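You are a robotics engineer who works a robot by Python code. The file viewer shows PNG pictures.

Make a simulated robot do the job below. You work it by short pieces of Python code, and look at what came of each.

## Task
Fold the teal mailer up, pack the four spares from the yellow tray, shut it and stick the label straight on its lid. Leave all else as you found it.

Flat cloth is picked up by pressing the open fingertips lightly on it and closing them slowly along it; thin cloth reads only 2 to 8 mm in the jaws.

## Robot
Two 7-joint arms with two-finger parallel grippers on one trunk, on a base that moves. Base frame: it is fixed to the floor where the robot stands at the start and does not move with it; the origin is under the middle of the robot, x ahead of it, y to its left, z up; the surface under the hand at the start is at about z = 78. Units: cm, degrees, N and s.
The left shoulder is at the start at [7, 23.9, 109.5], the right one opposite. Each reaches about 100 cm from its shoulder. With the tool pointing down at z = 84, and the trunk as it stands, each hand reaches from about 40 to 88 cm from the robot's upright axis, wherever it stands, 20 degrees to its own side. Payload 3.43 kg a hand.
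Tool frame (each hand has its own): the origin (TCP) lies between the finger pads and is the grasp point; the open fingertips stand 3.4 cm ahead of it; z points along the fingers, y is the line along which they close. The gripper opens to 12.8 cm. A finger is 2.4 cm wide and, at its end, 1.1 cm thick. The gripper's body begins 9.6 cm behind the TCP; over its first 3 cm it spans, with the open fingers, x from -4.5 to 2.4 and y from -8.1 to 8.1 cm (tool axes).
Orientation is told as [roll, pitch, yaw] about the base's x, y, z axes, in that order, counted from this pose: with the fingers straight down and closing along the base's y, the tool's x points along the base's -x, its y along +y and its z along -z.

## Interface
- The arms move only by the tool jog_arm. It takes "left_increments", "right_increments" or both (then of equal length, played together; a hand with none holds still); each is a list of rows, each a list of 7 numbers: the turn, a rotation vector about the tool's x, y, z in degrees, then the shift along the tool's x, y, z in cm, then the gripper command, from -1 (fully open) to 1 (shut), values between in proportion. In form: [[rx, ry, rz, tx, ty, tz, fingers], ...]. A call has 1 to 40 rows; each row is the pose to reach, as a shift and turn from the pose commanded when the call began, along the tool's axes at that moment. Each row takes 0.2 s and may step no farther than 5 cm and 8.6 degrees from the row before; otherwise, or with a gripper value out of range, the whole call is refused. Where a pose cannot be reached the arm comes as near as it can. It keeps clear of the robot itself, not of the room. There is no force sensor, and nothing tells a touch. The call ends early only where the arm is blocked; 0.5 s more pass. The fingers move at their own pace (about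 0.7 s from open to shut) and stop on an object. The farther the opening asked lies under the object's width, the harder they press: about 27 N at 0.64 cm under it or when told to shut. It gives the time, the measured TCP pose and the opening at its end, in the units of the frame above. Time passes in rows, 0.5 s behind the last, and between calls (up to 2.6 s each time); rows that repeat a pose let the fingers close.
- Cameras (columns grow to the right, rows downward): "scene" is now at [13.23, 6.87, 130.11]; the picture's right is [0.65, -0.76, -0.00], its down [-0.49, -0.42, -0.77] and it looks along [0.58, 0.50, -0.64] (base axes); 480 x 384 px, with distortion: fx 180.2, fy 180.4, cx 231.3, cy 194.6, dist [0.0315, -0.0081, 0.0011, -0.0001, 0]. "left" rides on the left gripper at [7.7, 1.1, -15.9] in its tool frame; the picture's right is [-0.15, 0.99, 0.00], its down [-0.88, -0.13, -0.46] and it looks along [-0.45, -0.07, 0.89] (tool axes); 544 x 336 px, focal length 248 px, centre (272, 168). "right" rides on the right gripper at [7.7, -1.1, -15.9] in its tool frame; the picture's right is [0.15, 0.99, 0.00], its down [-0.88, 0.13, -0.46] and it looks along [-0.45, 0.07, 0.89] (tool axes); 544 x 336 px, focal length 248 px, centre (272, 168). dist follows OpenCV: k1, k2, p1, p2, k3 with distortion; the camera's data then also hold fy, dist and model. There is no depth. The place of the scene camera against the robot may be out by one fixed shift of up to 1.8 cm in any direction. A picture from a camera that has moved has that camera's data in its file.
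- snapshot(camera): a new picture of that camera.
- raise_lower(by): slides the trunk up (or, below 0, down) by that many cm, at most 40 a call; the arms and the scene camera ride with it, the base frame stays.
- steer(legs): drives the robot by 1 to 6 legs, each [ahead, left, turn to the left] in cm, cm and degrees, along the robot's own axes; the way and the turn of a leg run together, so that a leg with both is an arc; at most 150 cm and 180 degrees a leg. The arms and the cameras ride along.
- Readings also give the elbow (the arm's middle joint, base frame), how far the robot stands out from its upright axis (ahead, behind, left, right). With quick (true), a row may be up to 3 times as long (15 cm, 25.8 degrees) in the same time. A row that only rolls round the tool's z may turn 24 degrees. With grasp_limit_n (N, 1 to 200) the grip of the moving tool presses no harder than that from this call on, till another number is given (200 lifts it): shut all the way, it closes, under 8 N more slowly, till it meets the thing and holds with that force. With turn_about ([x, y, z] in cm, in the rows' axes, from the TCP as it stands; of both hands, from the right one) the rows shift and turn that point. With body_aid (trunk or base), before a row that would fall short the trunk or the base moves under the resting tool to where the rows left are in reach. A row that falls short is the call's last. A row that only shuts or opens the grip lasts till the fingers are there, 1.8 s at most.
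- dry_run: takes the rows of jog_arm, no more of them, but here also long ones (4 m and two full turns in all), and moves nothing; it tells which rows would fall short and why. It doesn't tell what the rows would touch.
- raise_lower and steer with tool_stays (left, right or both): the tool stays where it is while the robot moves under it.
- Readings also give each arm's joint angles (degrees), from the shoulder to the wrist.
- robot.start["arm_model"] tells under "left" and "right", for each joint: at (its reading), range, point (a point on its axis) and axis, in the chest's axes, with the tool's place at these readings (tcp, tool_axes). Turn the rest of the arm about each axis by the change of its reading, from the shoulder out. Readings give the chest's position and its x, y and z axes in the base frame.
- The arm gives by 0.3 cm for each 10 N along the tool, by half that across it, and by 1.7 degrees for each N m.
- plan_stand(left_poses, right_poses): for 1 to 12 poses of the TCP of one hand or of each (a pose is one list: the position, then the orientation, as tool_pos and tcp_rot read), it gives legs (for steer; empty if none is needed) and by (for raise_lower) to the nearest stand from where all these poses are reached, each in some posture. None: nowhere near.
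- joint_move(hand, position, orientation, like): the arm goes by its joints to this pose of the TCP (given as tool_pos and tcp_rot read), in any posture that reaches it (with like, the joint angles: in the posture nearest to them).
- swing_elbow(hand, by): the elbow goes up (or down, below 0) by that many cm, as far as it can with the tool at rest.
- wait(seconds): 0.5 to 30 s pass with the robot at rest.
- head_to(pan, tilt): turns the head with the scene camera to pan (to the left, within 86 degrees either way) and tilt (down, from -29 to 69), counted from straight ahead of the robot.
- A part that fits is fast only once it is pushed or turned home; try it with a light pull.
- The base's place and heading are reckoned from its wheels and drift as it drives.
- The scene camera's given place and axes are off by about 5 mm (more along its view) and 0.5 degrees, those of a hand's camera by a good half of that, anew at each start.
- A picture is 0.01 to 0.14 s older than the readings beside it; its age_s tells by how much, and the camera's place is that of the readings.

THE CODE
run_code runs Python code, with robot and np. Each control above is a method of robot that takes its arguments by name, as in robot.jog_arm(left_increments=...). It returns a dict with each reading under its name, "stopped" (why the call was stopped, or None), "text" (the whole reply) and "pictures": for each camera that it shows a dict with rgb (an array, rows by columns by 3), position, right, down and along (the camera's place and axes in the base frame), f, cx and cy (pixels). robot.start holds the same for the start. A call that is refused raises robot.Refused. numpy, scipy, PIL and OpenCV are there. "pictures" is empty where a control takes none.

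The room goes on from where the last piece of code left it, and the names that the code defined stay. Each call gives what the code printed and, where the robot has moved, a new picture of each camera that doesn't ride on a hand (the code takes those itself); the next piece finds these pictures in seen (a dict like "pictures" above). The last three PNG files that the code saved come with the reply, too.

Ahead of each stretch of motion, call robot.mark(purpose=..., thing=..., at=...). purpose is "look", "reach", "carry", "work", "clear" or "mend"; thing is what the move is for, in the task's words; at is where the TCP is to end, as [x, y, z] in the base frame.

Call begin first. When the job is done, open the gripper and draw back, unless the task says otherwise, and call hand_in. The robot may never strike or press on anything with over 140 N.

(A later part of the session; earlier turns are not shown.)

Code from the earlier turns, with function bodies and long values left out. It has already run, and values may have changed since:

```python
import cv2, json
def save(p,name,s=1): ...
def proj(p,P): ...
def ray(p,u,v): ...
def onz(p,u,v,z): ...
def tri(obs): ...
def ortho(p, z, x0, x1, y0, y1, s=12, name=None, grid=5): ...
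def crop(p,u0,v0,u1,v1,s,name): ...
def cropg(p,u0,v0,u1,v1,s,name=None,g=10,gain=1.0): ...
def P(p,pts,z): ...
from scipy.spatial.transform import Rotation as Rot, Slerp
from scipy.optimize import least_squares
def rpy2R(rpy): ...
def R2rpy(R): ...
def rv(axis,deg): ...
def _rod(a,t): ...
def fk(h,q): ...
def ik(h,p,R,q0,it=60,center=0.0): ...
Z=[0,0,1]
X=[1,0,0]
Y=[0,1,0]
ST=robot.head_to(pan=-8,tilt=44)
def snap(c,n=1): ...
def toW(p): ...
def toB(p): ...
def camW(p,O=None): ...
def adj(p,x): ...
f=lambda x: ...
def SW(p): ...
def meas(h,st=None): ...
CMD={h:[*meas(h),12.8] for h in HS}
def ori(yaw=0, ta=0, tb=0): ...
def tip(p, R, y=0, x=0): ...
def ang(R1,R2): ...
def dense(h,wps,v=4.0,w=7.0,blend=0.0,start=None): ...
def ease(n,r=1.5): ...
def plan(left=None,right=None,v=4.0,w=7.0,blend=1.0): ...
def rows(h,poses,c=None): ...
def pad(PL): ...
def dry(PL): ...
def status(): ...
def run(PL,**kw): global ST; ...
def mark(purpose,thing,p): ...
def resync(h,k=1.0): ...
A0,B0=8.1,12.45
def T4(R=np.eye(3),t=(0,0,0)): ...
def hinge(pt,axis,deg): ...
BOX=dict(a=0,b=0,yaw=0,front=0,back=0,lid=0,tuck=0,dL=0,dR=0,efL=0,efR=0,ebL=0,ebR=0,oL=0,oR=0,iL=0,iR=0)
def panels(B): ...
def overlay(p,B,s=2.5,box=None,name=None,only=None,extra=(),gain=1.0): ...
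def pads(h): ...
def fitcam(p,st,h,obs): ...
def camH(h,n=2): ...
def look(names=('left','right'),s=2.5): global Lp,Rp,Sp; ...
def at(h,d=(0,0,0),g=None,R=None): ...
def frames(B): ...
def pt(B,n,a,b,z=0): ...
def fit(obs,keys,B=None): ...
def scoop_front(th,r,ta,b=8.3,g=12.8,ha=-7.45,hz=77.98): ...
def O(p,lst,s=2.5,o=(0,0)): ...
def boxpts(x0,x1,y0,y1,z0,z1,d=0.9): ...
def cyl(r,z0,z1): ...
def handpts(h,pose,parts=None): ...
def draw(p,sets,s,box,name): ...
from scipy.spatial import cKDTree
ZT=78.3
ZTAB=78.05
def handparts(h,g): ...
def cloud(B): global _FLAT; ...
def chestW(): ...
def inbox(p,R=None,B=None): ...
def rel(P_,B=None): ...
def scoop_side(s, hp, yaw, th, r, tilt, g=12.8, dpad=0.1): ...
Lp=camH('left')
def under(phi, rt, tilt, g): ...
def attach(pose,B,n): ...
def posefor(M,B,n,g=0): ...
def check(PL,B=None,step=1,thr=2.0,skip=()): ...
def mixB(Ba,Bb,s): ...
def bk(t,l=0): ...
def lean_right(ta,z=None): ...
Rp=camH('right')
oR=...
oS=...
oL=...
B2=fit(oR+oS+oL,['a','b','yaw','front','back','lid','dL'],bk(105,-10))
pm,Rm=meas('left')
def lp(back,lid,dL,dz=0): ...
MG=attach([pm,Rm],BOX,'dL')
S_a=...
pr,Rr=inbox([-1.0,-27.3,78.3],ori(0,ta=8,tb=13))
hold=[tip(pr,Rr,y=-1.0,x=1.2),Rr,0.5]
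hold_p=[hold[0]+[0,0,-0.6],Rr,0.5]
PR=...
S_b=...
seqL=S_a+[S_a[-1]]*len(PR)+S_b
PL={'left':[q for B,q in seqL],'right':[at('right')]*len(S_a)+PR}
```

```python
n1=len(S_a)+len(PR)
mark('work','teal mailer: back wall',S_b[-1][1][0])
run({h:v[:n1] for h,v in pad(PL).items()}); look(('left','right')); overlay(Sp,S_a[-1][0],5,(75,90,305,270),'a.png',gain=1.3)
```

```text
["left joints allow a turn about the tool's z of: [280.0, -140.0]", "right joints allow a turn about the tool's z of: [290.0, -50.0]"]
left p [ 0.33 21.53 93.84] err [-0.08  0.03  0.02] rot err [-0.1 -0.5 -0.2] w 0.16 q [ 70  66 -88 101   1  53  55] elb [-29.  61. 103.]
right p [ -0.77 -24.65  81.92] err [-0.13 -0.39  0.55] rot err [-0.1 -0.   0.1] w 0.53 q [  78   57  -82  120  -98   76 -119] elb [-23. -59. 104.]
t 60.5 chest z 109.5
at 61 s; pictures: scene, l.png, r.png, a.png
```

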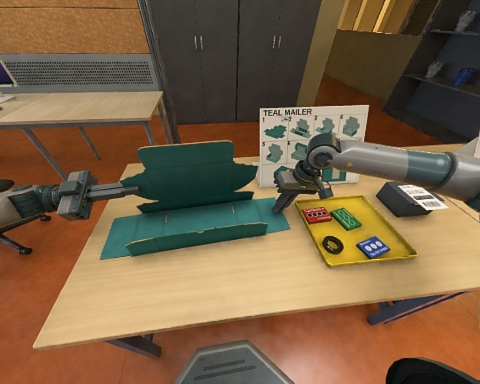

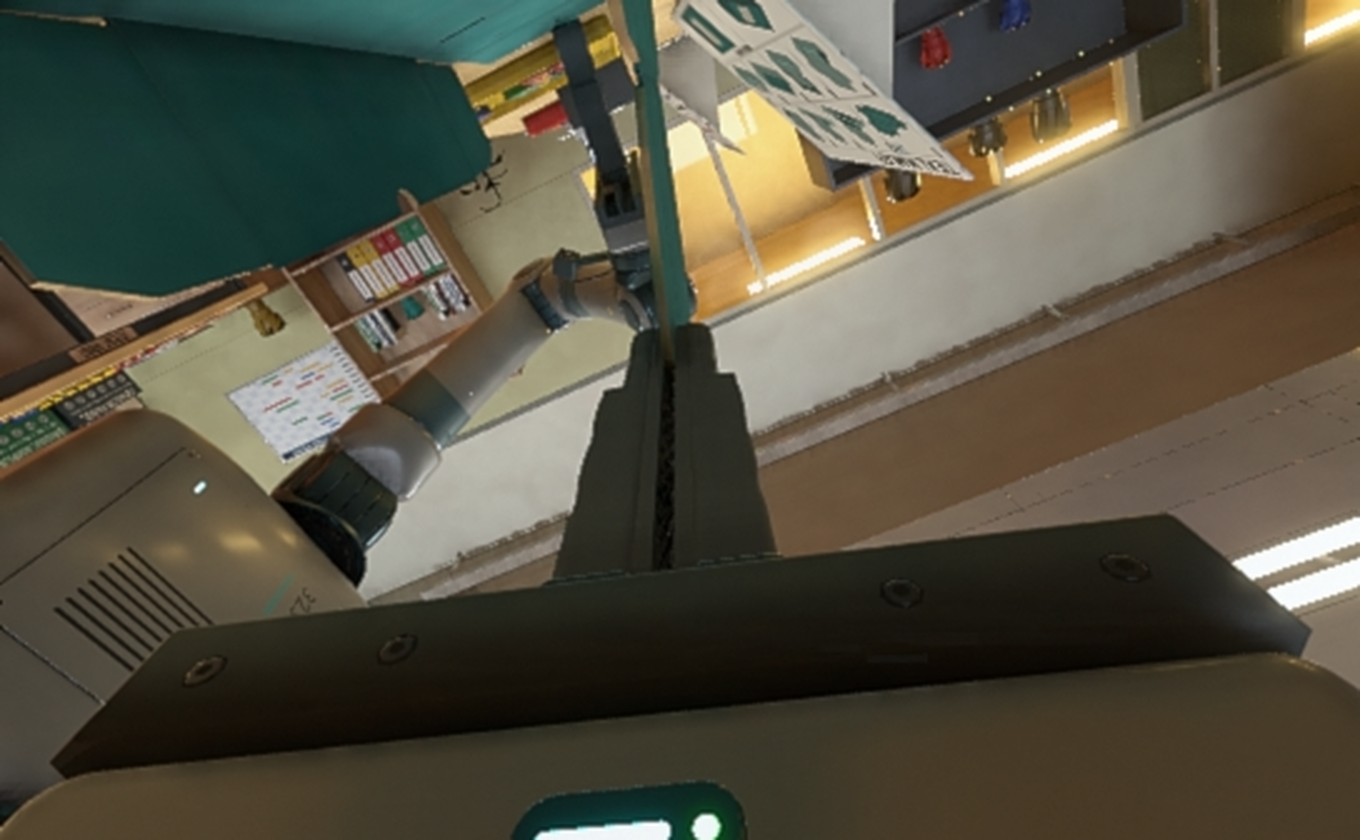

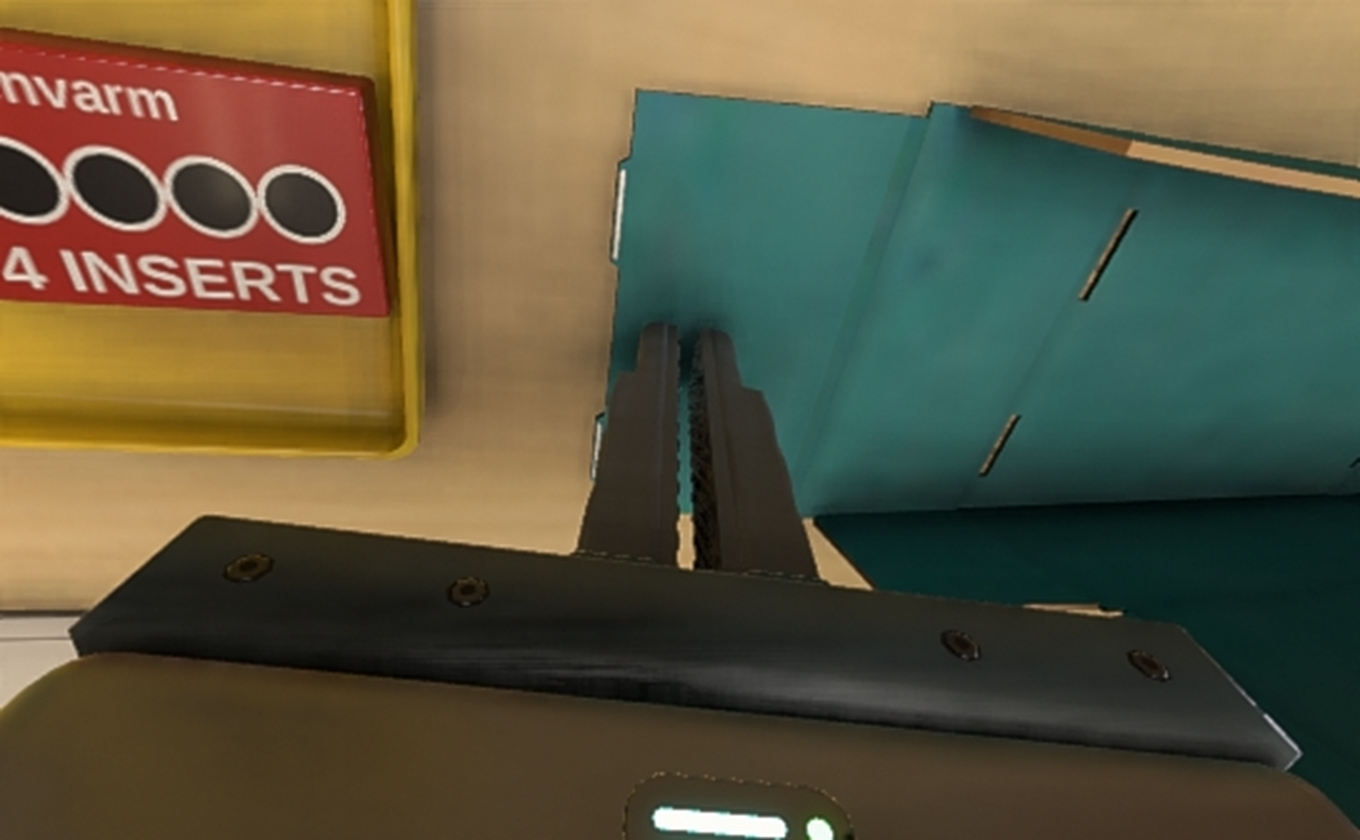

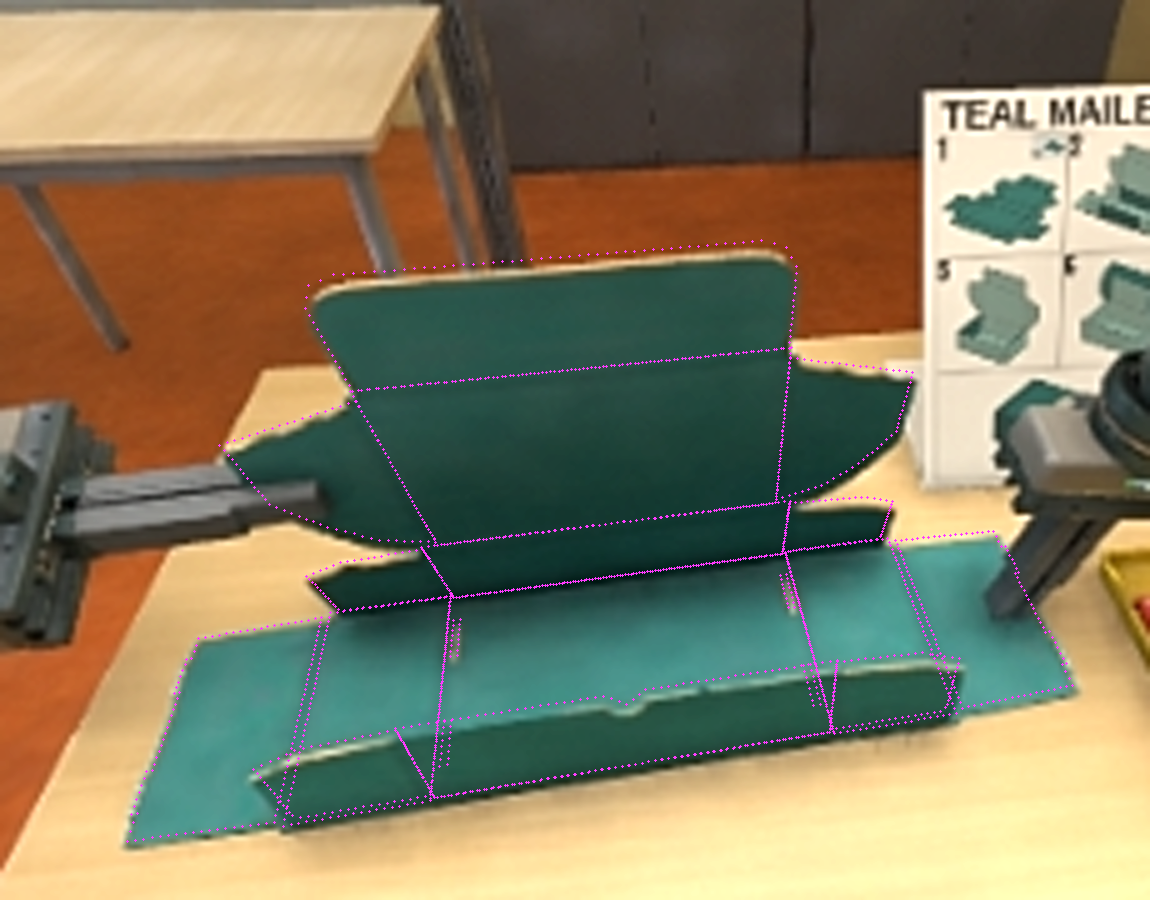

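```python
run({'left':[q for B,q in S_b]})
Spk=SW(snap('scene')); Lpk=camH('left',1)
S_c=[lp(*x) for x in ((135,-2,0,-0.3),(127.5,-2,0,-0.3),(120,-2,0,-0.3),(112,-2,0,-0.3),(104,-2,0,-0.3),(96,-2,0,-0.3),(90,-2,0,-0.3),(87.5,-1,0,-0.3))]
Q=[q for B,q in S_c]; Q.append([Q[-1][0],Q[-1][1],7.0])
run({'left':Q}); look(('left',))
overlay(Spk,S_b[-1][0],5,(65,110,305,280),'a.png',gain=1.3); overlay(Sp,S_c[-1][0],5,(75,80,305,270),'b.png',gain=1.3)
```

```text
["left joints allow a turn about the tool's z of: [250.0, -180.0]"]
left p [-6.91 21.21 89.29] err [0.14 0.12 0.19] rot err [-0.5 -1.  -0. ] w 0.22 q [ 56  71 -81 110  -1  50  17] elb [-35.  63. 101.]
right p [ -0.77 -24.64  81.92] err [-0.13 -0.38  0.55] rot err [-0.2 -0.   0.1] w 0.54 q [  78   57  -82  120  -98   76 -119] elb [-23. -59. 104.]
t 62.2 chest z 109.48
["left joints allow a turn about the tool's z of: [300.0, -120.0]"]
left p [ 6.09 21.92 94.51] err [-0.01  0.1   0.  ] rot err [-0.1 -0.   0.1] w 6.99 q [ 76  60 -92  90   3  57  76] elb [-25.  59. 103.]
right p [ -0.77 -24.63  81.92] err [-0.13 -0.37  0.55] rot err [-0.3 -0.  -0.1] w 0.54 q [  79   57  -83  120  -98   76 -119] elb [-22. -59. 105.]
t 64.6 chest z 109.43
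at 65 s; pictures: scene, l.png, a.png, b.png
```

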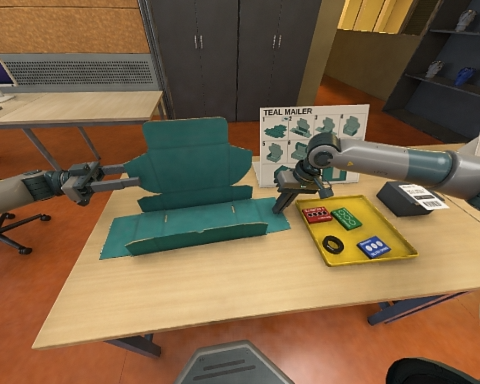

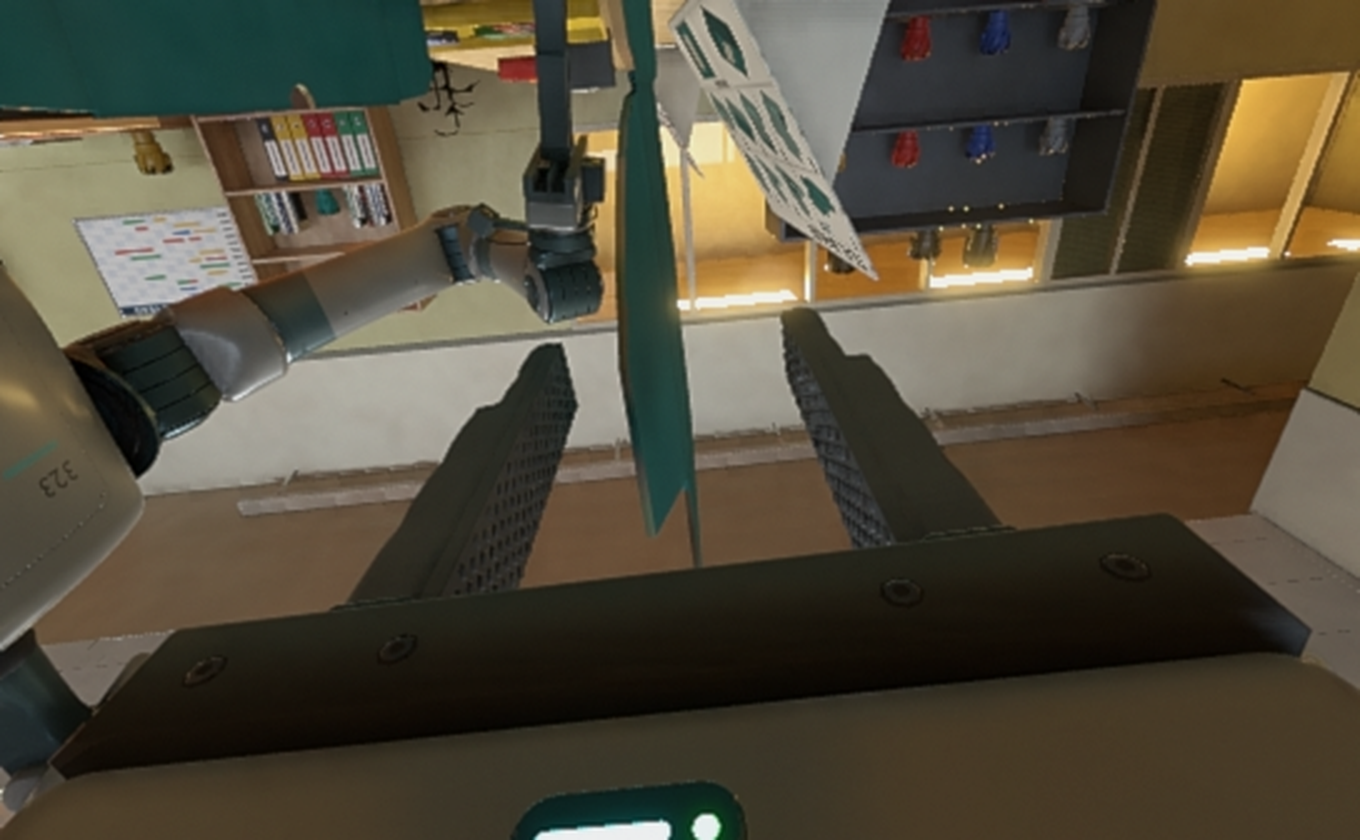

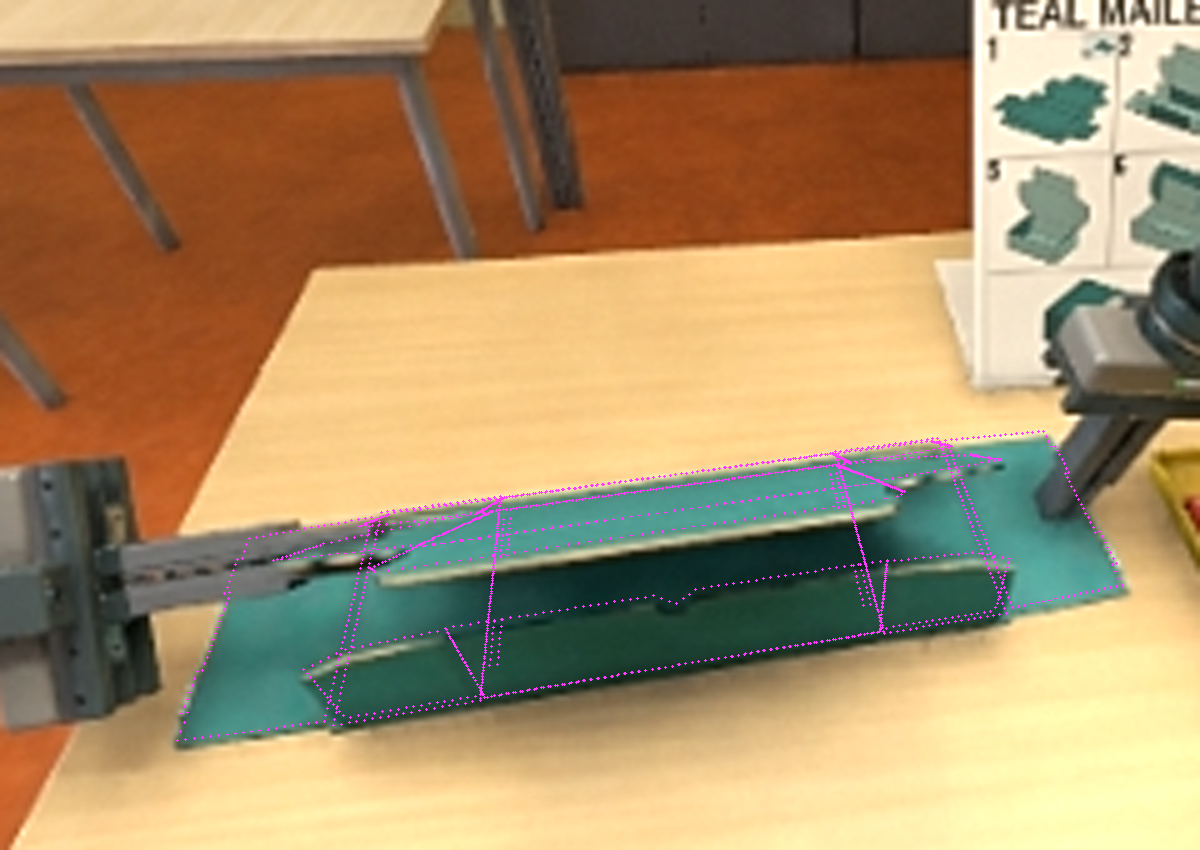

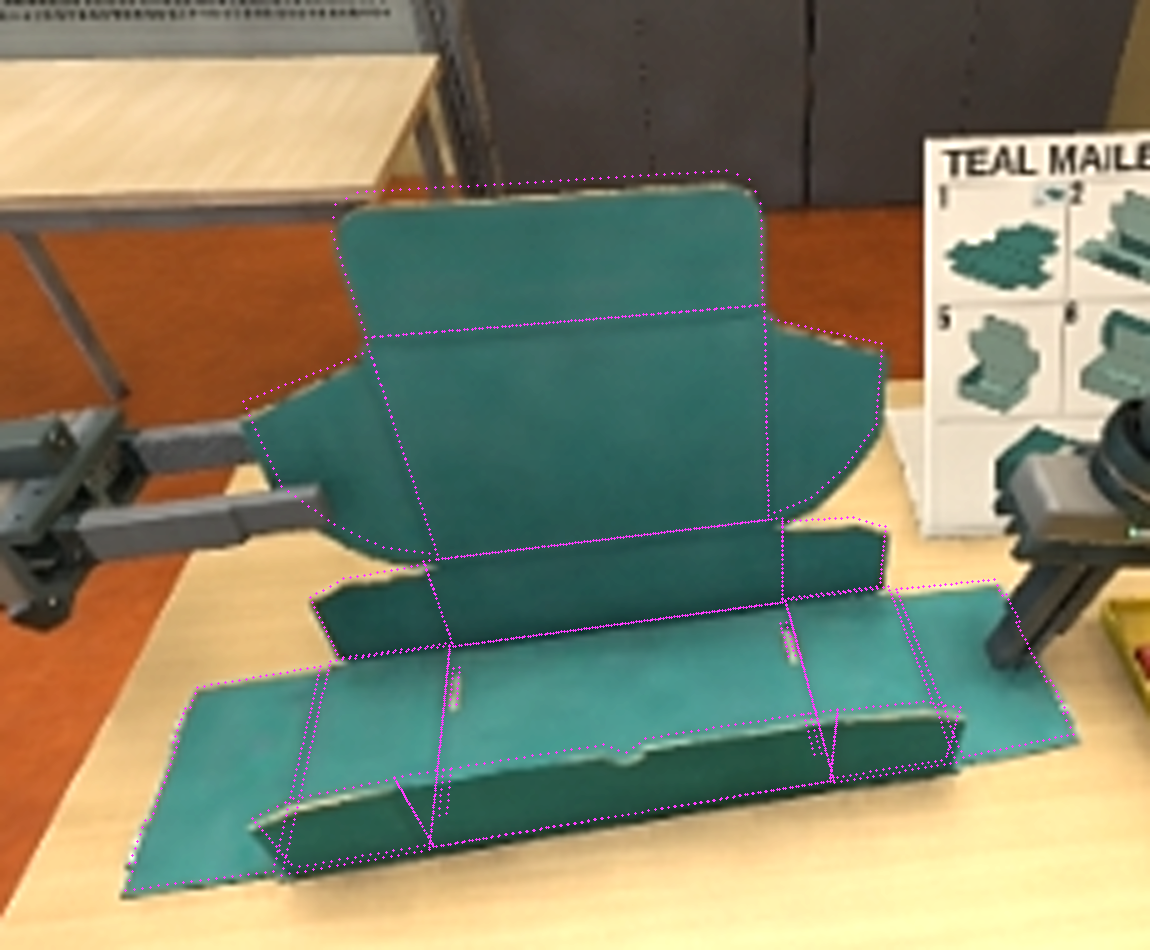

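```python
HZ=-0.09
def frames(B):
    F={};M0=T4(rv(Z,B['yaw']),(B['a'],B['b'],ZT+B.get('dz',0)))@hinge((0,0,0),Y,B.get('pitch',0))@hinge((0,0,0),X,B.get('roll',0))
    F['base']=M0;F['front']=M0@hinge((-A0,0,HZ),Y,B['front']);F['back']=M0@hinge((A0,0,HZ),Y,-B['back'])
    F['lid']=F['back']@hinge((16.3,0,HZ),Y,-B['lid']);F['tuck']=F['lid']@hinge((32.3,0,HZ),Y,-B['tuck'])
    for s,k in ((1,'L'),(-1,'R')):
        F['ef'+k]=F['front']@hinge((0,s*12.2,HZ),X,s*B['ef'+k]);F['eb'+k]=F['back']@hinge((0,s*12.2,HZ),X,s*B['eb'+k])
        F['d'+k]=F['lid']@hinge((0,s*11.3,HZ),X,s*B['d'+k]);F['o'+k]=M0@hinge((0,s*B0,HZ),X,s*B['o'+k])
        F['i'+k]=F['o'+k]@hinge((0,s*20.65,HZ),X,s*B['i'+k]/2)@hinge((0,s*21.2,HZ),X,s*B['i'+k]/2)
    return F
POLY={'base':[(-A0,-B0),(A0,-B0),(A0,B0),(-A0,B0)],'front':[(-A0,-12.2),(-16.15,-12.2),(-16.15,-1.18),(-15,0),(-16.15,1.18),(-16.15,12.2),(-A0,12.2)],
 'back':[(A0,-12.2),(16.3,-12.2),(16.3,12.2),(A0,12.2)],'lid':[(16.3,-11.3),(32.3,-11.3),(32.3,11.3),(16.3,11.3)],
 'tuck':[(32.3,-11.05),(37.8,-11.05),(39.1,-10.5),(39.6,-9.3),(39.6,9.3),(39.1,10.5),(37.8,11.05),(32.3,11.05)]}
for s,k in ((1,'L'),(-1,'R')):
    m=lambda pts:[(x,s*y) for x,y in pts]
    POLY['slot1'+k]=m([(-5.95,11.62),(-2.65,11.62),(-2.65,12.08),(-5.95,12.08)]);POLY['slot2'+k]=m([(5.95,11.62),(2.65,11.62),(2.65,12.08),(5.95,12.08)])
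    e=[(8.45,12.2),(8.45,19.6),(8.8,19.9),(14.35,19.9),(15.6,17.45),(15.95,12.2)]
    POLY['eb'+k]=m(e);POLY['ef'+k]=m([(-x,y) for x,y in e])
    POLY['d'+k]=m([(16.5,11.3),(17.0,13.35),(18.2,15.0),(20.3,16.85),(23.1,18.55),(29.05,18.55),(31.7,11.3)])
    POLY['o'+k]=m([(-8.25,B0),(-8.25,20.65),(8.25,20.65),(8.25,B0)])
    POLY['i'+k]=m([(-7.85,21.2),(-7.5,29.1),(-5.75,29.1),(-5.75,29.4),(-2.9,29.4),(-2.9,29.1),(2.9,29.1),(2.9,29.4),(5.75,29.4),(5.75,29.1),(7.5,29.1),(7.85,21.2)])
def panels(B):
    F=frames(B); return {n:(np.c_[np.array(q,float),np.zeros(len(q)),np.ones(len(q))]@F['base' if n.startswith('slot') else n].T)[:,:3] for n,q in POLY.items()}
_FLAT=None
Rp=camH('right'); save(Rp,'r.png',2.5); cropg(Sp,95,110,300,265,6,'a.png',gain=1.3)
```

```text
at 65 s; pictures: r.png, a.png
```

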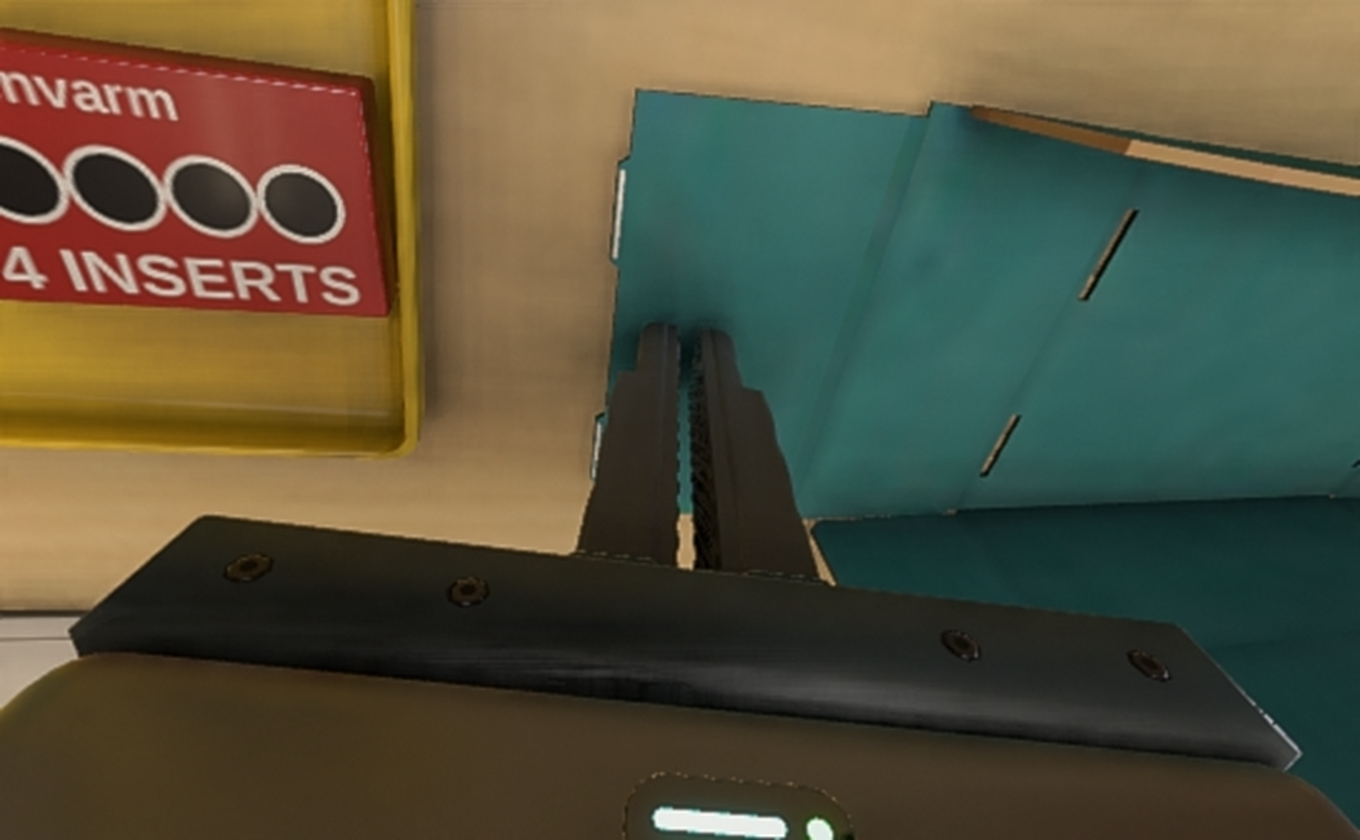

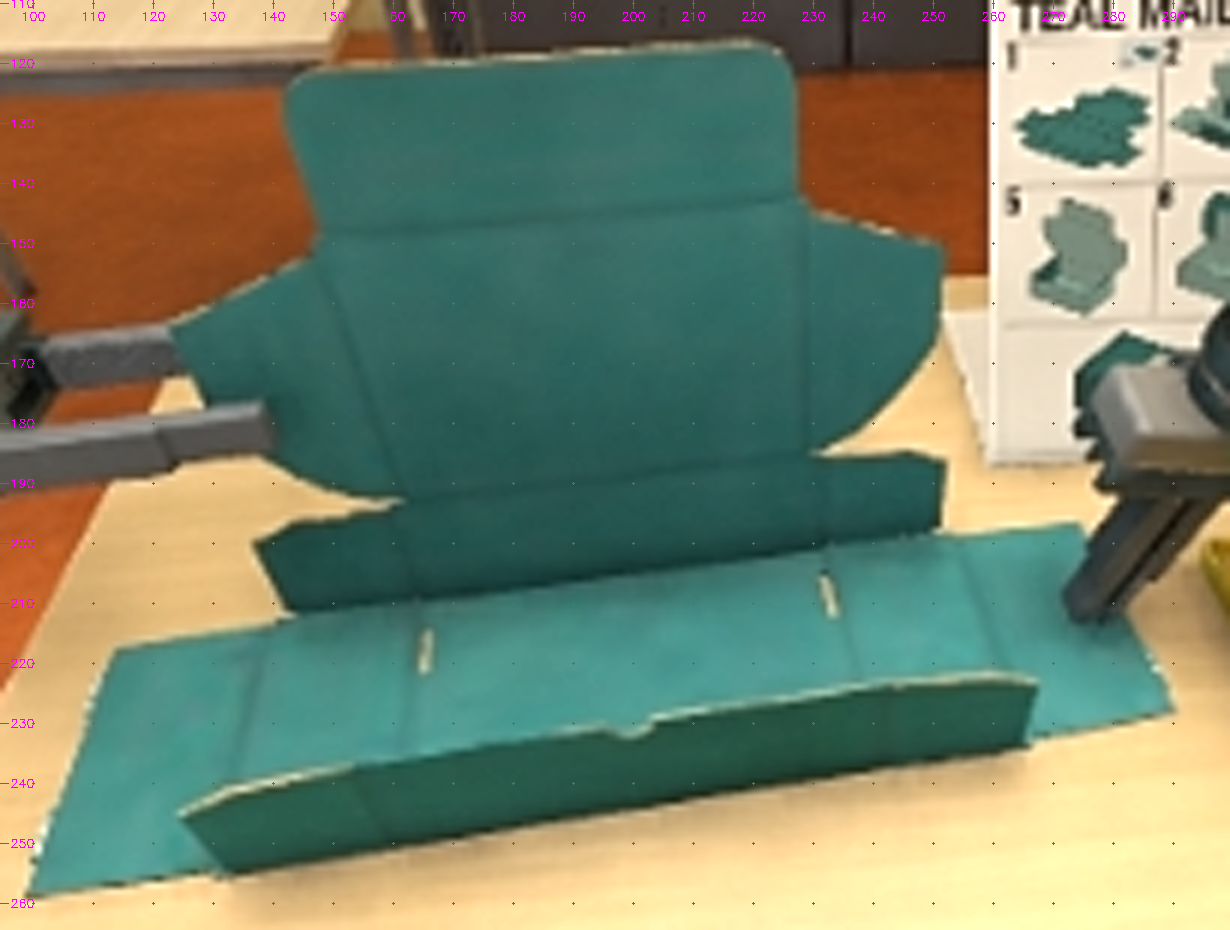

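```python
oR=O(Rp,[('iR',-7.5,-29.1,637,89),('oR',-8.25,-20.65,931,101),('base',-5.95,-11.85,1133,209),('base',-2.65,-11.85,1083,300),('base',2.65,-11.85,1016,415),('base',5.95,-11.85,983,476),('efR',-14.35,-19.9,971,117),('efR',-15.6,-17.45,1126,155)])
oS=[(Sp,'iL',-7.5,29.1,98.8,259.2),(Sp,'iL',7.5,29.1,113.3,217.8),(Sp,'iR',-7.5,-29.1,290.6,228),(Sp,'iR',7.5,-29.1,274.5,196.5),(Sp,'ebL',14.35,19.9,136.5,200),(Sp,'ebR',14.35,-19.9,252,186.5),(Sp,'dL',29.05,18.55,122.7,164.5),(Sp,'dR',29.05,-18.55,251.7,150.3),(Sp,'efL',-14.35,19.9,124.3,245),(Sp,'efR',-14.35,-19.9,267.2,222.7)]
oL=O(Lp,[('dL',29.05,18.55,650,535),('lid',31.7,11.3,686,487),('back',16.3,12.2,628,72),('front',-16.15,1.18,293,108),('front',-16.15,12.2,97,115)])
B2=fit(oR+oS+oL,['a','b','yaw','front','back','lid','dL'],dict(BOX,back=88,lid=0,dL=8))
fit(oR,['a','b','yaw','front'],B2);
```

```text
{'a': -3.21, 'b': 1.66, 'yaw': 6.36, 'front': 89.6, 'back': 76.29, 'lid': 10.44, 'dL': 4.04} res [-24.1   6.1 -18.3  -2.7 -10.1  -7.6  -8.2  -6.6  -4.7  -4.3  -3.4  -4.2  33.1  18.1  30.6  11.8   3.4   7.5   0.6   5.8   2.5  -2.8   0.2  -1.5   1.5   2.3
   0.4  -2.7   2.1  -1.2  -0.4  -3.1   5.4   4.5   4.   -2.4  -0.4  -7.4  -1.3  -9.2  -1.4   3.1   1.3   0.8   4.8   2.9]
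{'a': -3.31, 'b': 1.48, 'yaw': 6.4, 'front': 90.51} res [-26.9   4.3 -20.1  -4.5 -11.2  -9.   -9.3  -7.7  -5.7  -5.1  -4.3  -4.9  30.2  17.9  27.5  12. ]
at 65 s; pictures: none, as the robot has not moved
```

```python
oR=O(Rp,[('iR',-7.5,-29.1,637,89),('oR',-8.25,-20.65,931,101),('base',-5.95,-11.85,1133,209),('base',-2.65,-11.85,1083,300),('base',2.65,-11.85,1016,415),('base',5.95,-11.85,983,476),('efR',-8.8,-19.9,971,117),('efR',-14.35,-19.9,1126,155)])
B2=fit(oR+oS+oL,['a','b','yaw','front','back','lid','dL'],dict(BOX,back=88,lid=0,dL=8))
fit(oR,['a','b','yaw','front'],B2);fit(oS,['a','b','yaw','front','back','lid','dL'],B2);fit(oL,['a','front','back','dL'],dict(B2,lid=0));
```

```text
{'a': -2.17, 'b': 2.9, 'yaw': 3.36, 'front': 85.51, 'back': 87.49, 'lid': -0.43, 'dL': 7.45} res [ 0.3  1.9  1.5  0.5  0.7 -0.2  0.7 -0.9  1.4 -0.4  1.2 -0.9 -1.7 -0.  -0.4 -1.8  0.1 -0.4  0.1  0.1 -1.3 -1.1 -1.2 -0.6 -0.5  0.2 -0.5 -0.8 -0.7 -1.7 -0.9
 -1.2  0.2 -0.2 -0.5 -0.6 -0.2 -0.1 -0.7 -4.4  0.6  5.9 -1.1  0.7  2.6  2.7]
{'a': -1.97, 'b': 2.84, 'yaw': 2.77, 'front': 86.25} res [ 0.5 -0.   1.7  0.1  0.2  0.6 -0.1 -0.2  0.3  0.1 -0.1 -0.5 -1.5 -0.1 -0.8 -0.4]
{'a': -2.5, 'b': 2.79, 'yaw': 2.93, 'front': 86.89, 'back': 85.79, 'lid': 2.93, 'dL': 11.67} res [ 0.2 -0.   0.5  0.3 -0.4  0.2 -0.3  0.3  0.1  0.1  0.2 -0.3 -0.4 -0.   0.1 -0.2  0.3 -0.1 -0.1  0.2]
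{'a': -2.23, 'front': 85.19, 'back': 87.0, 'dL': 7.49} res [-0.  -0.2 -0.4 -4.4  0.7  5.8 -1.9  0.7  1.3  2.7]
at 65 s; pictures: none, as the robot has not moved
```

```python
BOX.update(a=-2.12,b=2.85,yaw=3.05,front=86,back=87.3,lid=0,dL=8)
def fingerpts(g):
    w=g/2; out=[]
    for s in (1,-1):
        prof=[(0,3.4),(0.3,3.4),(0.6,3.35),(0.85,3.1),(1.0,2.6),(1.1,1.8)]+[(1.1,z) for z in np.arange(1.5,-1.6,-0.3)]+[(1.7,z) for z in np.arange(-1.6,-9.7,-0.4)]+[(0,z) for z in np.arange(3.2,-9.7,-0.3)]
        out+=[(x,s*(w+y),z) for y,z in prof for x in (-1.18,-0.6,0,0.6,1.18)]
    return np.array(out)
def touch(B,n,ab,R,g=0,side=-1,gap=0.0,only=None,ctr=None):
    # TCP pose so that the fingers touch panel n (outer face: side=-1) with the tip centre over flat point ab
    F=frames(B)[n]; nrm=F[:3,2]*side; face=-0.2 if side<0 else 0.0
    P0=(F@np.array([ab[0],ab[1],face,1.]))[:3]; fp=fingerpts(g)
    if only: fp=fp[fp[:,1]*only>0]
    p=P0-R@np.array(ctr if ctr is not None else [0,0,3.4]); Q=fp@R.T+p; L=(Q-F[:3,3])@F[:3,:3]
    c=np.array(POLY[n],np.float32); ins=np.array([cv2.pointPolygonTest(c,(float(x),float(y)),True)>-0.1 for x,y in L[:,:2]])
    d=((Q-P0)@nrm)[ins].min()
    return [p+nrm*(gap-d),R,g]
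def orb(yaw=0,ta=0,tb=0,B=None): return rv(Z,(B or BOX)['yaw'])@ori(yaw,ta,tb)
def ear_sweep(k,wall,seq,yaw=0):
    s=1 if k=='L' else -1; sa=1 if wall=='b' else -1; Bs=[];Q=[]
    for th,r,hgt,ta,tb,gap in seq:
        B=dict(BOX); B['e'+wall+k]=th; Bs.append(B)
        Q.append(touch(B,'e'+wall+k,(sa*(A0+hgt),s*(12.2+r)),orb(yaw,ta,-s*tb),gap=gap))
    return Bs,Q
seq=[(0,6.0,2.2,-6,42,1.2),(5,6.0,2.2,-5,42,0),(28,5.8,2.2,0,40,0),(52,5.6,2.0,6,35,0),(76,5.4,1.9,11,29,0),(100,5.3,1.8,14,24,0),(120,5.3,1.8,15,20,0),(134,5.3,1.8,15,18,0),(138,5.3,1.8,15,18,0)]
Bs,Q=ear_sweep('L','b',seq)
for q in Q: print(rel(q[0]+q[1]@[0,0,3.4]))
pl0=CMD['left']; Rmid=Slerp([0,1],Rot.from_matrix([pl0[1],Q[0][1]]))(0.1).as_matrix()
Rm2=Slerp([0,1],Rot.from_matrix([pl0[1],Q[0][1]]))(0.85).as_matrix()
APP=plan(left=[(pl0[0]+[0,7,0],Rmid,6),(inbox([11.5,27,88]),Rm2,0),(Q[0][0],Q[0][1],0)],
   right=[(CMD['right'][0]+[0,1,2.6],None,None),(*inbox([0,-13,83.5],ori(0,ta=3,tb=3)),6),(*inbox([0,-6,83.0],ori(0)),8),(*inbox([0,-6,81.0],ori(0)),8,1.0)],blend=0.9)
n0=len(APP['left']); PL={'left':APP['left']+Q[1:],'right':APP['right']}
check(PL,[BOX]*n0+Bs[1:],skip=('base','r.iR','r.oR')); dry(PL);
```

```text
[10.7  18.2  80.29]
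[ 9.   18.29 80.37]
[ 6.72 17.98 80.48]
[ 4.61 16.7  80.38]
[ 3.22 14.57 80.34]
[ 2.83 12.09 80.26]
[ 3.03 10.53 80.25]
[ 3.5   9.43 80.23]
[ 3.69  9.12 80.22]
13 l IK e0.0 m0 q[ 108   53 -131   86  -23   54  172]
14 l IK e0.0 m1 q[ 112   44 -143   86  -14   51  171]
15 l IK e0.0 m0 q[ 112   41 -146   86  -10   49  172]; r.f+-table -0.5; r.f--table -0.5
16 l IK e0.2 m0 q[ 114   43 -147   91  -11   46  172]; l.f+-ebL 0.2; l.f--ebL 0.1; r.f+-table -0.5; r.f--table -0.5
17 l IK e1.6 m0 q[ 116   47 -147   99  -14   37  172]; l.f+-ebL 0.4; l.f--ebL 0.2; r.f+-table -0.5; r.f--table -0.5
18 l IK e3.9 m0 q[ 116   50 -147  107  -17   27  172]; l.f+-ebL 0.5; l.f--ebL 0.2; l.body-dL 0.3; r.f+-table -0.5; r.f--table -0.5
19 l IK e6.3 m0 q[ 116   49 -147  113  -19   17  172]; l.f+-ebL 0.7; l.f--ebL 0.1; r.f+-table -0.5; r.f--table -0.5
20 l IK e7.9 m0 q[ 115   46 -147  117  -17    9  172]; l.f+-ebL 0.8; l.f--ebL 0.1; r.f+-table -0.5; r.f--table -0.5
21 l IK e9.0 m0 q[ 115   42 -147  117  -15    4  172]; l.f+-ebL 0.7; l.f--ebL 0.2; r.f+-table -0.5; r.f--table -0.5
22 l IK e9.4 m0 q[ 115   40 -147  117  -12    2  172]; l.f+-ebL 0.6; l.f--ebL 0.1; r.f+-table -0.5; r.f--table -0.5
23 l IK e9.3 m0 q[ 115   39 -147  118  -11    1  172]; l.f+-ebL 0.5; l.f--ebL 0.1; r.f+-table -0.5; r.f--table -0.5
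end q {'left': (array([ 115,   39, -147,  118,  -11,    1,  172]), array([-16.,  49., 122.])), 'right': (array([ 83,  21, -89, 107, -96,  91, -96]), array([ -7., -37., 105.]))}
24 rows; left hand would fall short: row 18, 19, 20, 21, 22, 23, 24 (row 18: joint 3, 7 at its end (1 is at the shoulder); short by 2.7 cm and 6.0 degrees; another posture of the arm reaches the last pose; with body_aid the robot looks for a place from which the rows are in reach)
at 65 s; pictures: scene
```

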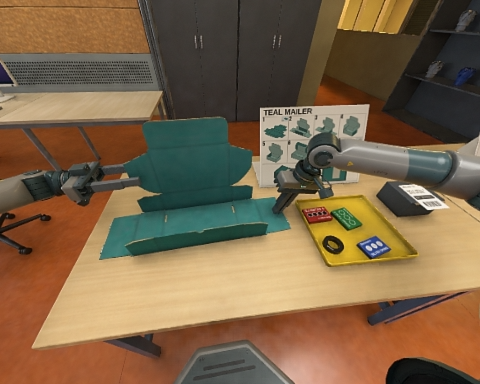

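```python
c,Rc=chestW()
def ikW(h,pose,q0,**k): 
    c,Rc=chestW(); return ik(h,Rc.T@(pose[0]-c),Rc.T@pose[1],q0,**k)
def fkW(h,q):
    c,Rc=chestW(); p,R,pts,_=fk(h,q); return Rc@p+c,Rc@R,pts@Rc.T+c
ret=[pl0[0]-pl0[1][:,2]*7,pl0[1],4.0]
qa=ikW('left',ret,ST['left_joint angles'])[0]
hov=[inbox([13.5,24.5,87.5]),Q[0][1],0]
qb,e,mg,pts=ikW('left',hov,[72,40,-62,80,110,-70,30]); print(qa,qb,e,mg)
JP=[]
for s in np.linspace(0,1,14):
    p,R,pts=fkW('left',qa+(qb-qa)*s); JP.append([p,R,4.0]); print(np.round(rel(p),1),np.round(pts[3]))
C=cloud(BOX); tr=cKDTree(np.vstack(list(C.values())))
print([round(tr.query(np.vstack(list(handpts('left',q).values())))[0].min(),1) for q in JP])
print([round(np.vstack(list(handpts('left',q).values()))[:,2].min()-ZTAB,1) for q in JP])
```

```text
[ 75.44  63.38 -92.71  82.52   3.    68.25  76.53] [ 70.23  50.42 -63.41  78.53 115.67 -84.22  25.43] 2.2292742595880263e-06 30.7763016709914
[ 9.2 25.5 94.4] [-27.  60. 104.]
[15.3 25.4 97.2] [-27.  60. 104.]
[21.  26.5 99.3] [-26.  59. 104.]
[ 25.9  28.5 100.4] [-25.  59. 103.]
[ 29.9  30.8 100.2] [-25.  58. 103.]
[32.8 33.  98.8] [-24.  58. 103.]
[34.4 34.7 96.5] [-24.  58. 103.]
[34.6 35.4 93.5] [-23.  57. 102.]
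[33.6 35.  90.4] [-23.  57. 102.]
[31.3 33.6 87.7] [-22.  56. 102.]
[27.9 31.4 85.8] [-22.  56. 102.]
[23.6 28.8 85.1] [-21.  55. 101.]
[18.7 26.4 85.7] [-21.  55. 101.]
[13.5 24.5 87.5] [-20.  54. 101.]
[np.float64(3.7), np.float64(5.8), np.float64(11.7), np.float64(14.2), np.float64(16.1), np.float64(17.0), np.float64(17.0), np.float64(16.8), np.float64(16.2), np.float64(15.5), np.float64(15.4), np.float64(14.0), np.float64(9.9), np.float64(4.2)]
[np.float64(6.4), np.float64(7.7), np.float64(8.8), np.float64(9.7), np.float64(10.2), np.float64(10.5), np.float64(10.5), np.float64(10.4), np.float64(8.4), np.float64(5.2), np.float64(3.1), np.float64(2.3), np.float64(3.0), np.float64(4.8)]
at 65 s; pictures: none, as the robot has not moved
```

```python
def wristpath(h,qa,qb,ppath,gs):
    out=[];q=np.array(qa,float);n=len(ppath)
    for i,(p,g) in enumerate(zip(ppath,gs)):
        s=(i+1)/n; ref=qa+(qb-qa)*s
        f=lambda x: np.r_[fkW(h,np.r_[x,ref[4:]])[0]-p,0.02*(x-ref[:4])*[1,0.3,1,0.1]]
        x=least_squares(f,q[:4]).x; q=np.r_[x,ref[4:]]; pp,R,_=fkW(h,q); out.append([np.array(p),R,g])
    return out
hov=[inbox([12.6,23.5,85.5]),Q[0][1],0]; qb=ikW('left',hov,qb)[0]
n=19; way=np.array([ret[0],inbox([13,27.5,94]),inbox([15,27,90.5]),hov[0]])
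pp=[np.array([np.interp(s,[0,0.35,0.7,1],way[:,i]) for i in range(3)]) for s in np.arange(1,n+1)/n]
WP=wristpath('left',qa,qb,pp,np.clip(4-np.arange(n),0,4))
print([round(ang(a[1],b[1]),1) for a,b in zip([ret]+WP,WP)])
pre=[[pl0[0]+(ret[0]-pl0[0])*s,pl0[1],7-3*s] for s in (0.2,0.6,1.0)]
post=[[hov[0]+(Q[0][0]-hov[0])*s,Q[0][1],0] for s in (0.5,0.88,1.0)]
AL=pre+WP+post
PL={'left':AL+Q[1:],'right':APP['right']}
check(PL,[BOX]*len(AL)+Bs[1:],skip=('base','r.iR','r.oR','l.ebL')); dry(PL);
```

```text
[np.float64(8.3), np.float64(7.9), np.float64(7.5), np.float64(7.1), np.float64(6.7), np.float64(6.3), np.float64(6.0), np.float64(5.8), np.float64(5.7), np.float64(5.7), np.float64(5.7), np.float64(5.8), np.float64(6.0), np.float64(6.7), np.float64(7.2), np.float64(7.8), np.float64(8.4), np.float64(9.0), np.float64(9.7)]
15 r.f+-table -0.5; r.f--table -0.5
16 r.f+-table -0.5; r.f--table -0.5
17 r.f+-table -0.5; r.f--table -0.5
18 r.f+-table -0.5; r.f--table -0.5
19 r.f+-table -0.5; r.f--table -0.5
20 r.f+-table -0.5; r.f--table -0.5
21 r.f+-table -0.5; r.f--table -0.5
22 r.f+-table -0.5; r.f--table -0.5
23 r.f+-table -0.5; r.f--table -0.5
24 r.f+-table -0.5; r.f--table -0.5
25 r.f+-table -0.5; r.f--table -0.5
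26 r.f+-table -0.5; r.f--table -0.5
27 l.body-dL 0.3; r.f+-table -0.5; r.f--table -0.5
28 r.f+-table -0.5; r.f--table -0.5
29 r.f+-table -0.5; r.f--table -0.5
30 r.f+-table -0.5; r.f--table -0.5
31 r.f+-table -0.5; r.f--table -0.5
32 r.f+-table -0.5; r.f--table -0.5
end q {'left': (array([ 119,   34, -138,  124,   74,  -34,   99]), array([-15.,  45., 125.])), 'right': (array([ 83,  21, -89, 107, -96,  91, -96]), array([ -7., -37., 105.]))}
33 rows; every row is in reach
at 65 s; pictures: scene
```

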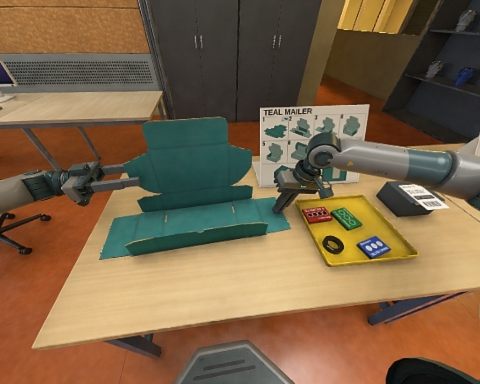

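```python
def subdiv(h,Q,v=4.6,w=8.3,start=None):
    out=[];l=start or CMD[h]
    for q in Q:
        k=int(np.ceil(max(np.linalg.norm(q[0]-l[0])/v,ang(l[1],q[1])/w,1e-6)))
        sl=Slerp([0,1],Rot.from_matrix([l[1],q[1]]))
        out+=[[l[0]+(q[0]-l[0])*s,sl(s).as_matrix(),l[2]+(q[2]-l[2])*s] for s in np.arange(1,k+1)/k]; l=q
    return out
seq=[(0,6.1,2.3,-5,47,1.2),(5,6.1,2.3,-4,47,0),(28,6.0,2.3,1,46,0),(50,5.8,2.2,6,41,0),(72,5.5,2.0,10,35,0),(95,5.3,1.9,13,28,0),(117,5.3,1.8,15,22,0),(133,5.3,1.8,15,18,0),(138,5.3,1.8,15,18,0)]
Bs,Q=ear_sweep('L','b',seq)
hov=[inbox([12.8,24,85.5]),Q[0][1],0]; qb=ikW('left',hov,qb)[0]
n=18; way=np.array([ret[0],inbox([13,27.5,94]),inbox([15,27,90.5]),hov[0]])
pp=[np.array([np.interp(s,[0,0.35,0.7,1],way[:,i]) for i in range(3)]) for s in np.arange(1,n+1)/n]
WP=wristpath('left',qa,qb,pp,np.clip(4-np.arange(n),0,4))
AL=pre+plan_rows if False else None
Tt,ff=dense('left',[tuple(q) for q in pre+WP]+[tuple(Q[0][:3])+(2.5,)],4.0,7.8,0.0)
k=1
while ease(k,1.2)[1]<Tt: k+=1
AL=[ff(min(s*Tt,Tt)) for s in ease(k,1.2)[0]]
PL={'left':AL+Q[1:],'right':APP['right']}
check({'left':PL['left']},[BOX]*len(AL)+Bs[1:],skip=('base','l.ebL'))
if 'every row' in dry(PL)['text']:
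    mark('reach','teal mailer: back left ear',Q[0][0])
    run({'left':AL,'right':APP['right']}); look(('left','right')); overlay(Sp,BOX,5,(75,80,305,270),'a.png',gain=1.3)
```

```text
24 l.body-dL 2.0
26 l IK e0.0 m0 q[ 123   42 -147  124   81  -20   86]
27 l IK e0.0 m3 q[ 122   36 -144  126   70  -27  100]
end q {'left': (array([ 122,   31, -142,  124,   73,  -30,  102]), array([-15.,  44., 127.]))}
30 rows; every row is in reach
["left joints allow a turn about the tool's z of: [200.0, -170.0]", "right joints allow a turn about the tool's z of: [270.0, -70.0]"]
left p [ 7.99 24.45 82.8 ] err [0.23 0.26 0.1 ] rot err [ 0.1 -0.2 -0. ] w 0.0 q [  86   54 -101   86  137  -60   14] elb [-21.  56. 107.]
right p [-2.02 -3.12 81.63] err [-0.21  0.02  0.63] rot err [ 0.  -0.1 -0.2] w 7.97 q [ 84  21 -89 108 -96  91 -95] elb [ -7. -37. 105.]
t 70.2 chest z 109.56
at 70 s; pictures: scene, l.png, r.png, a.png
```

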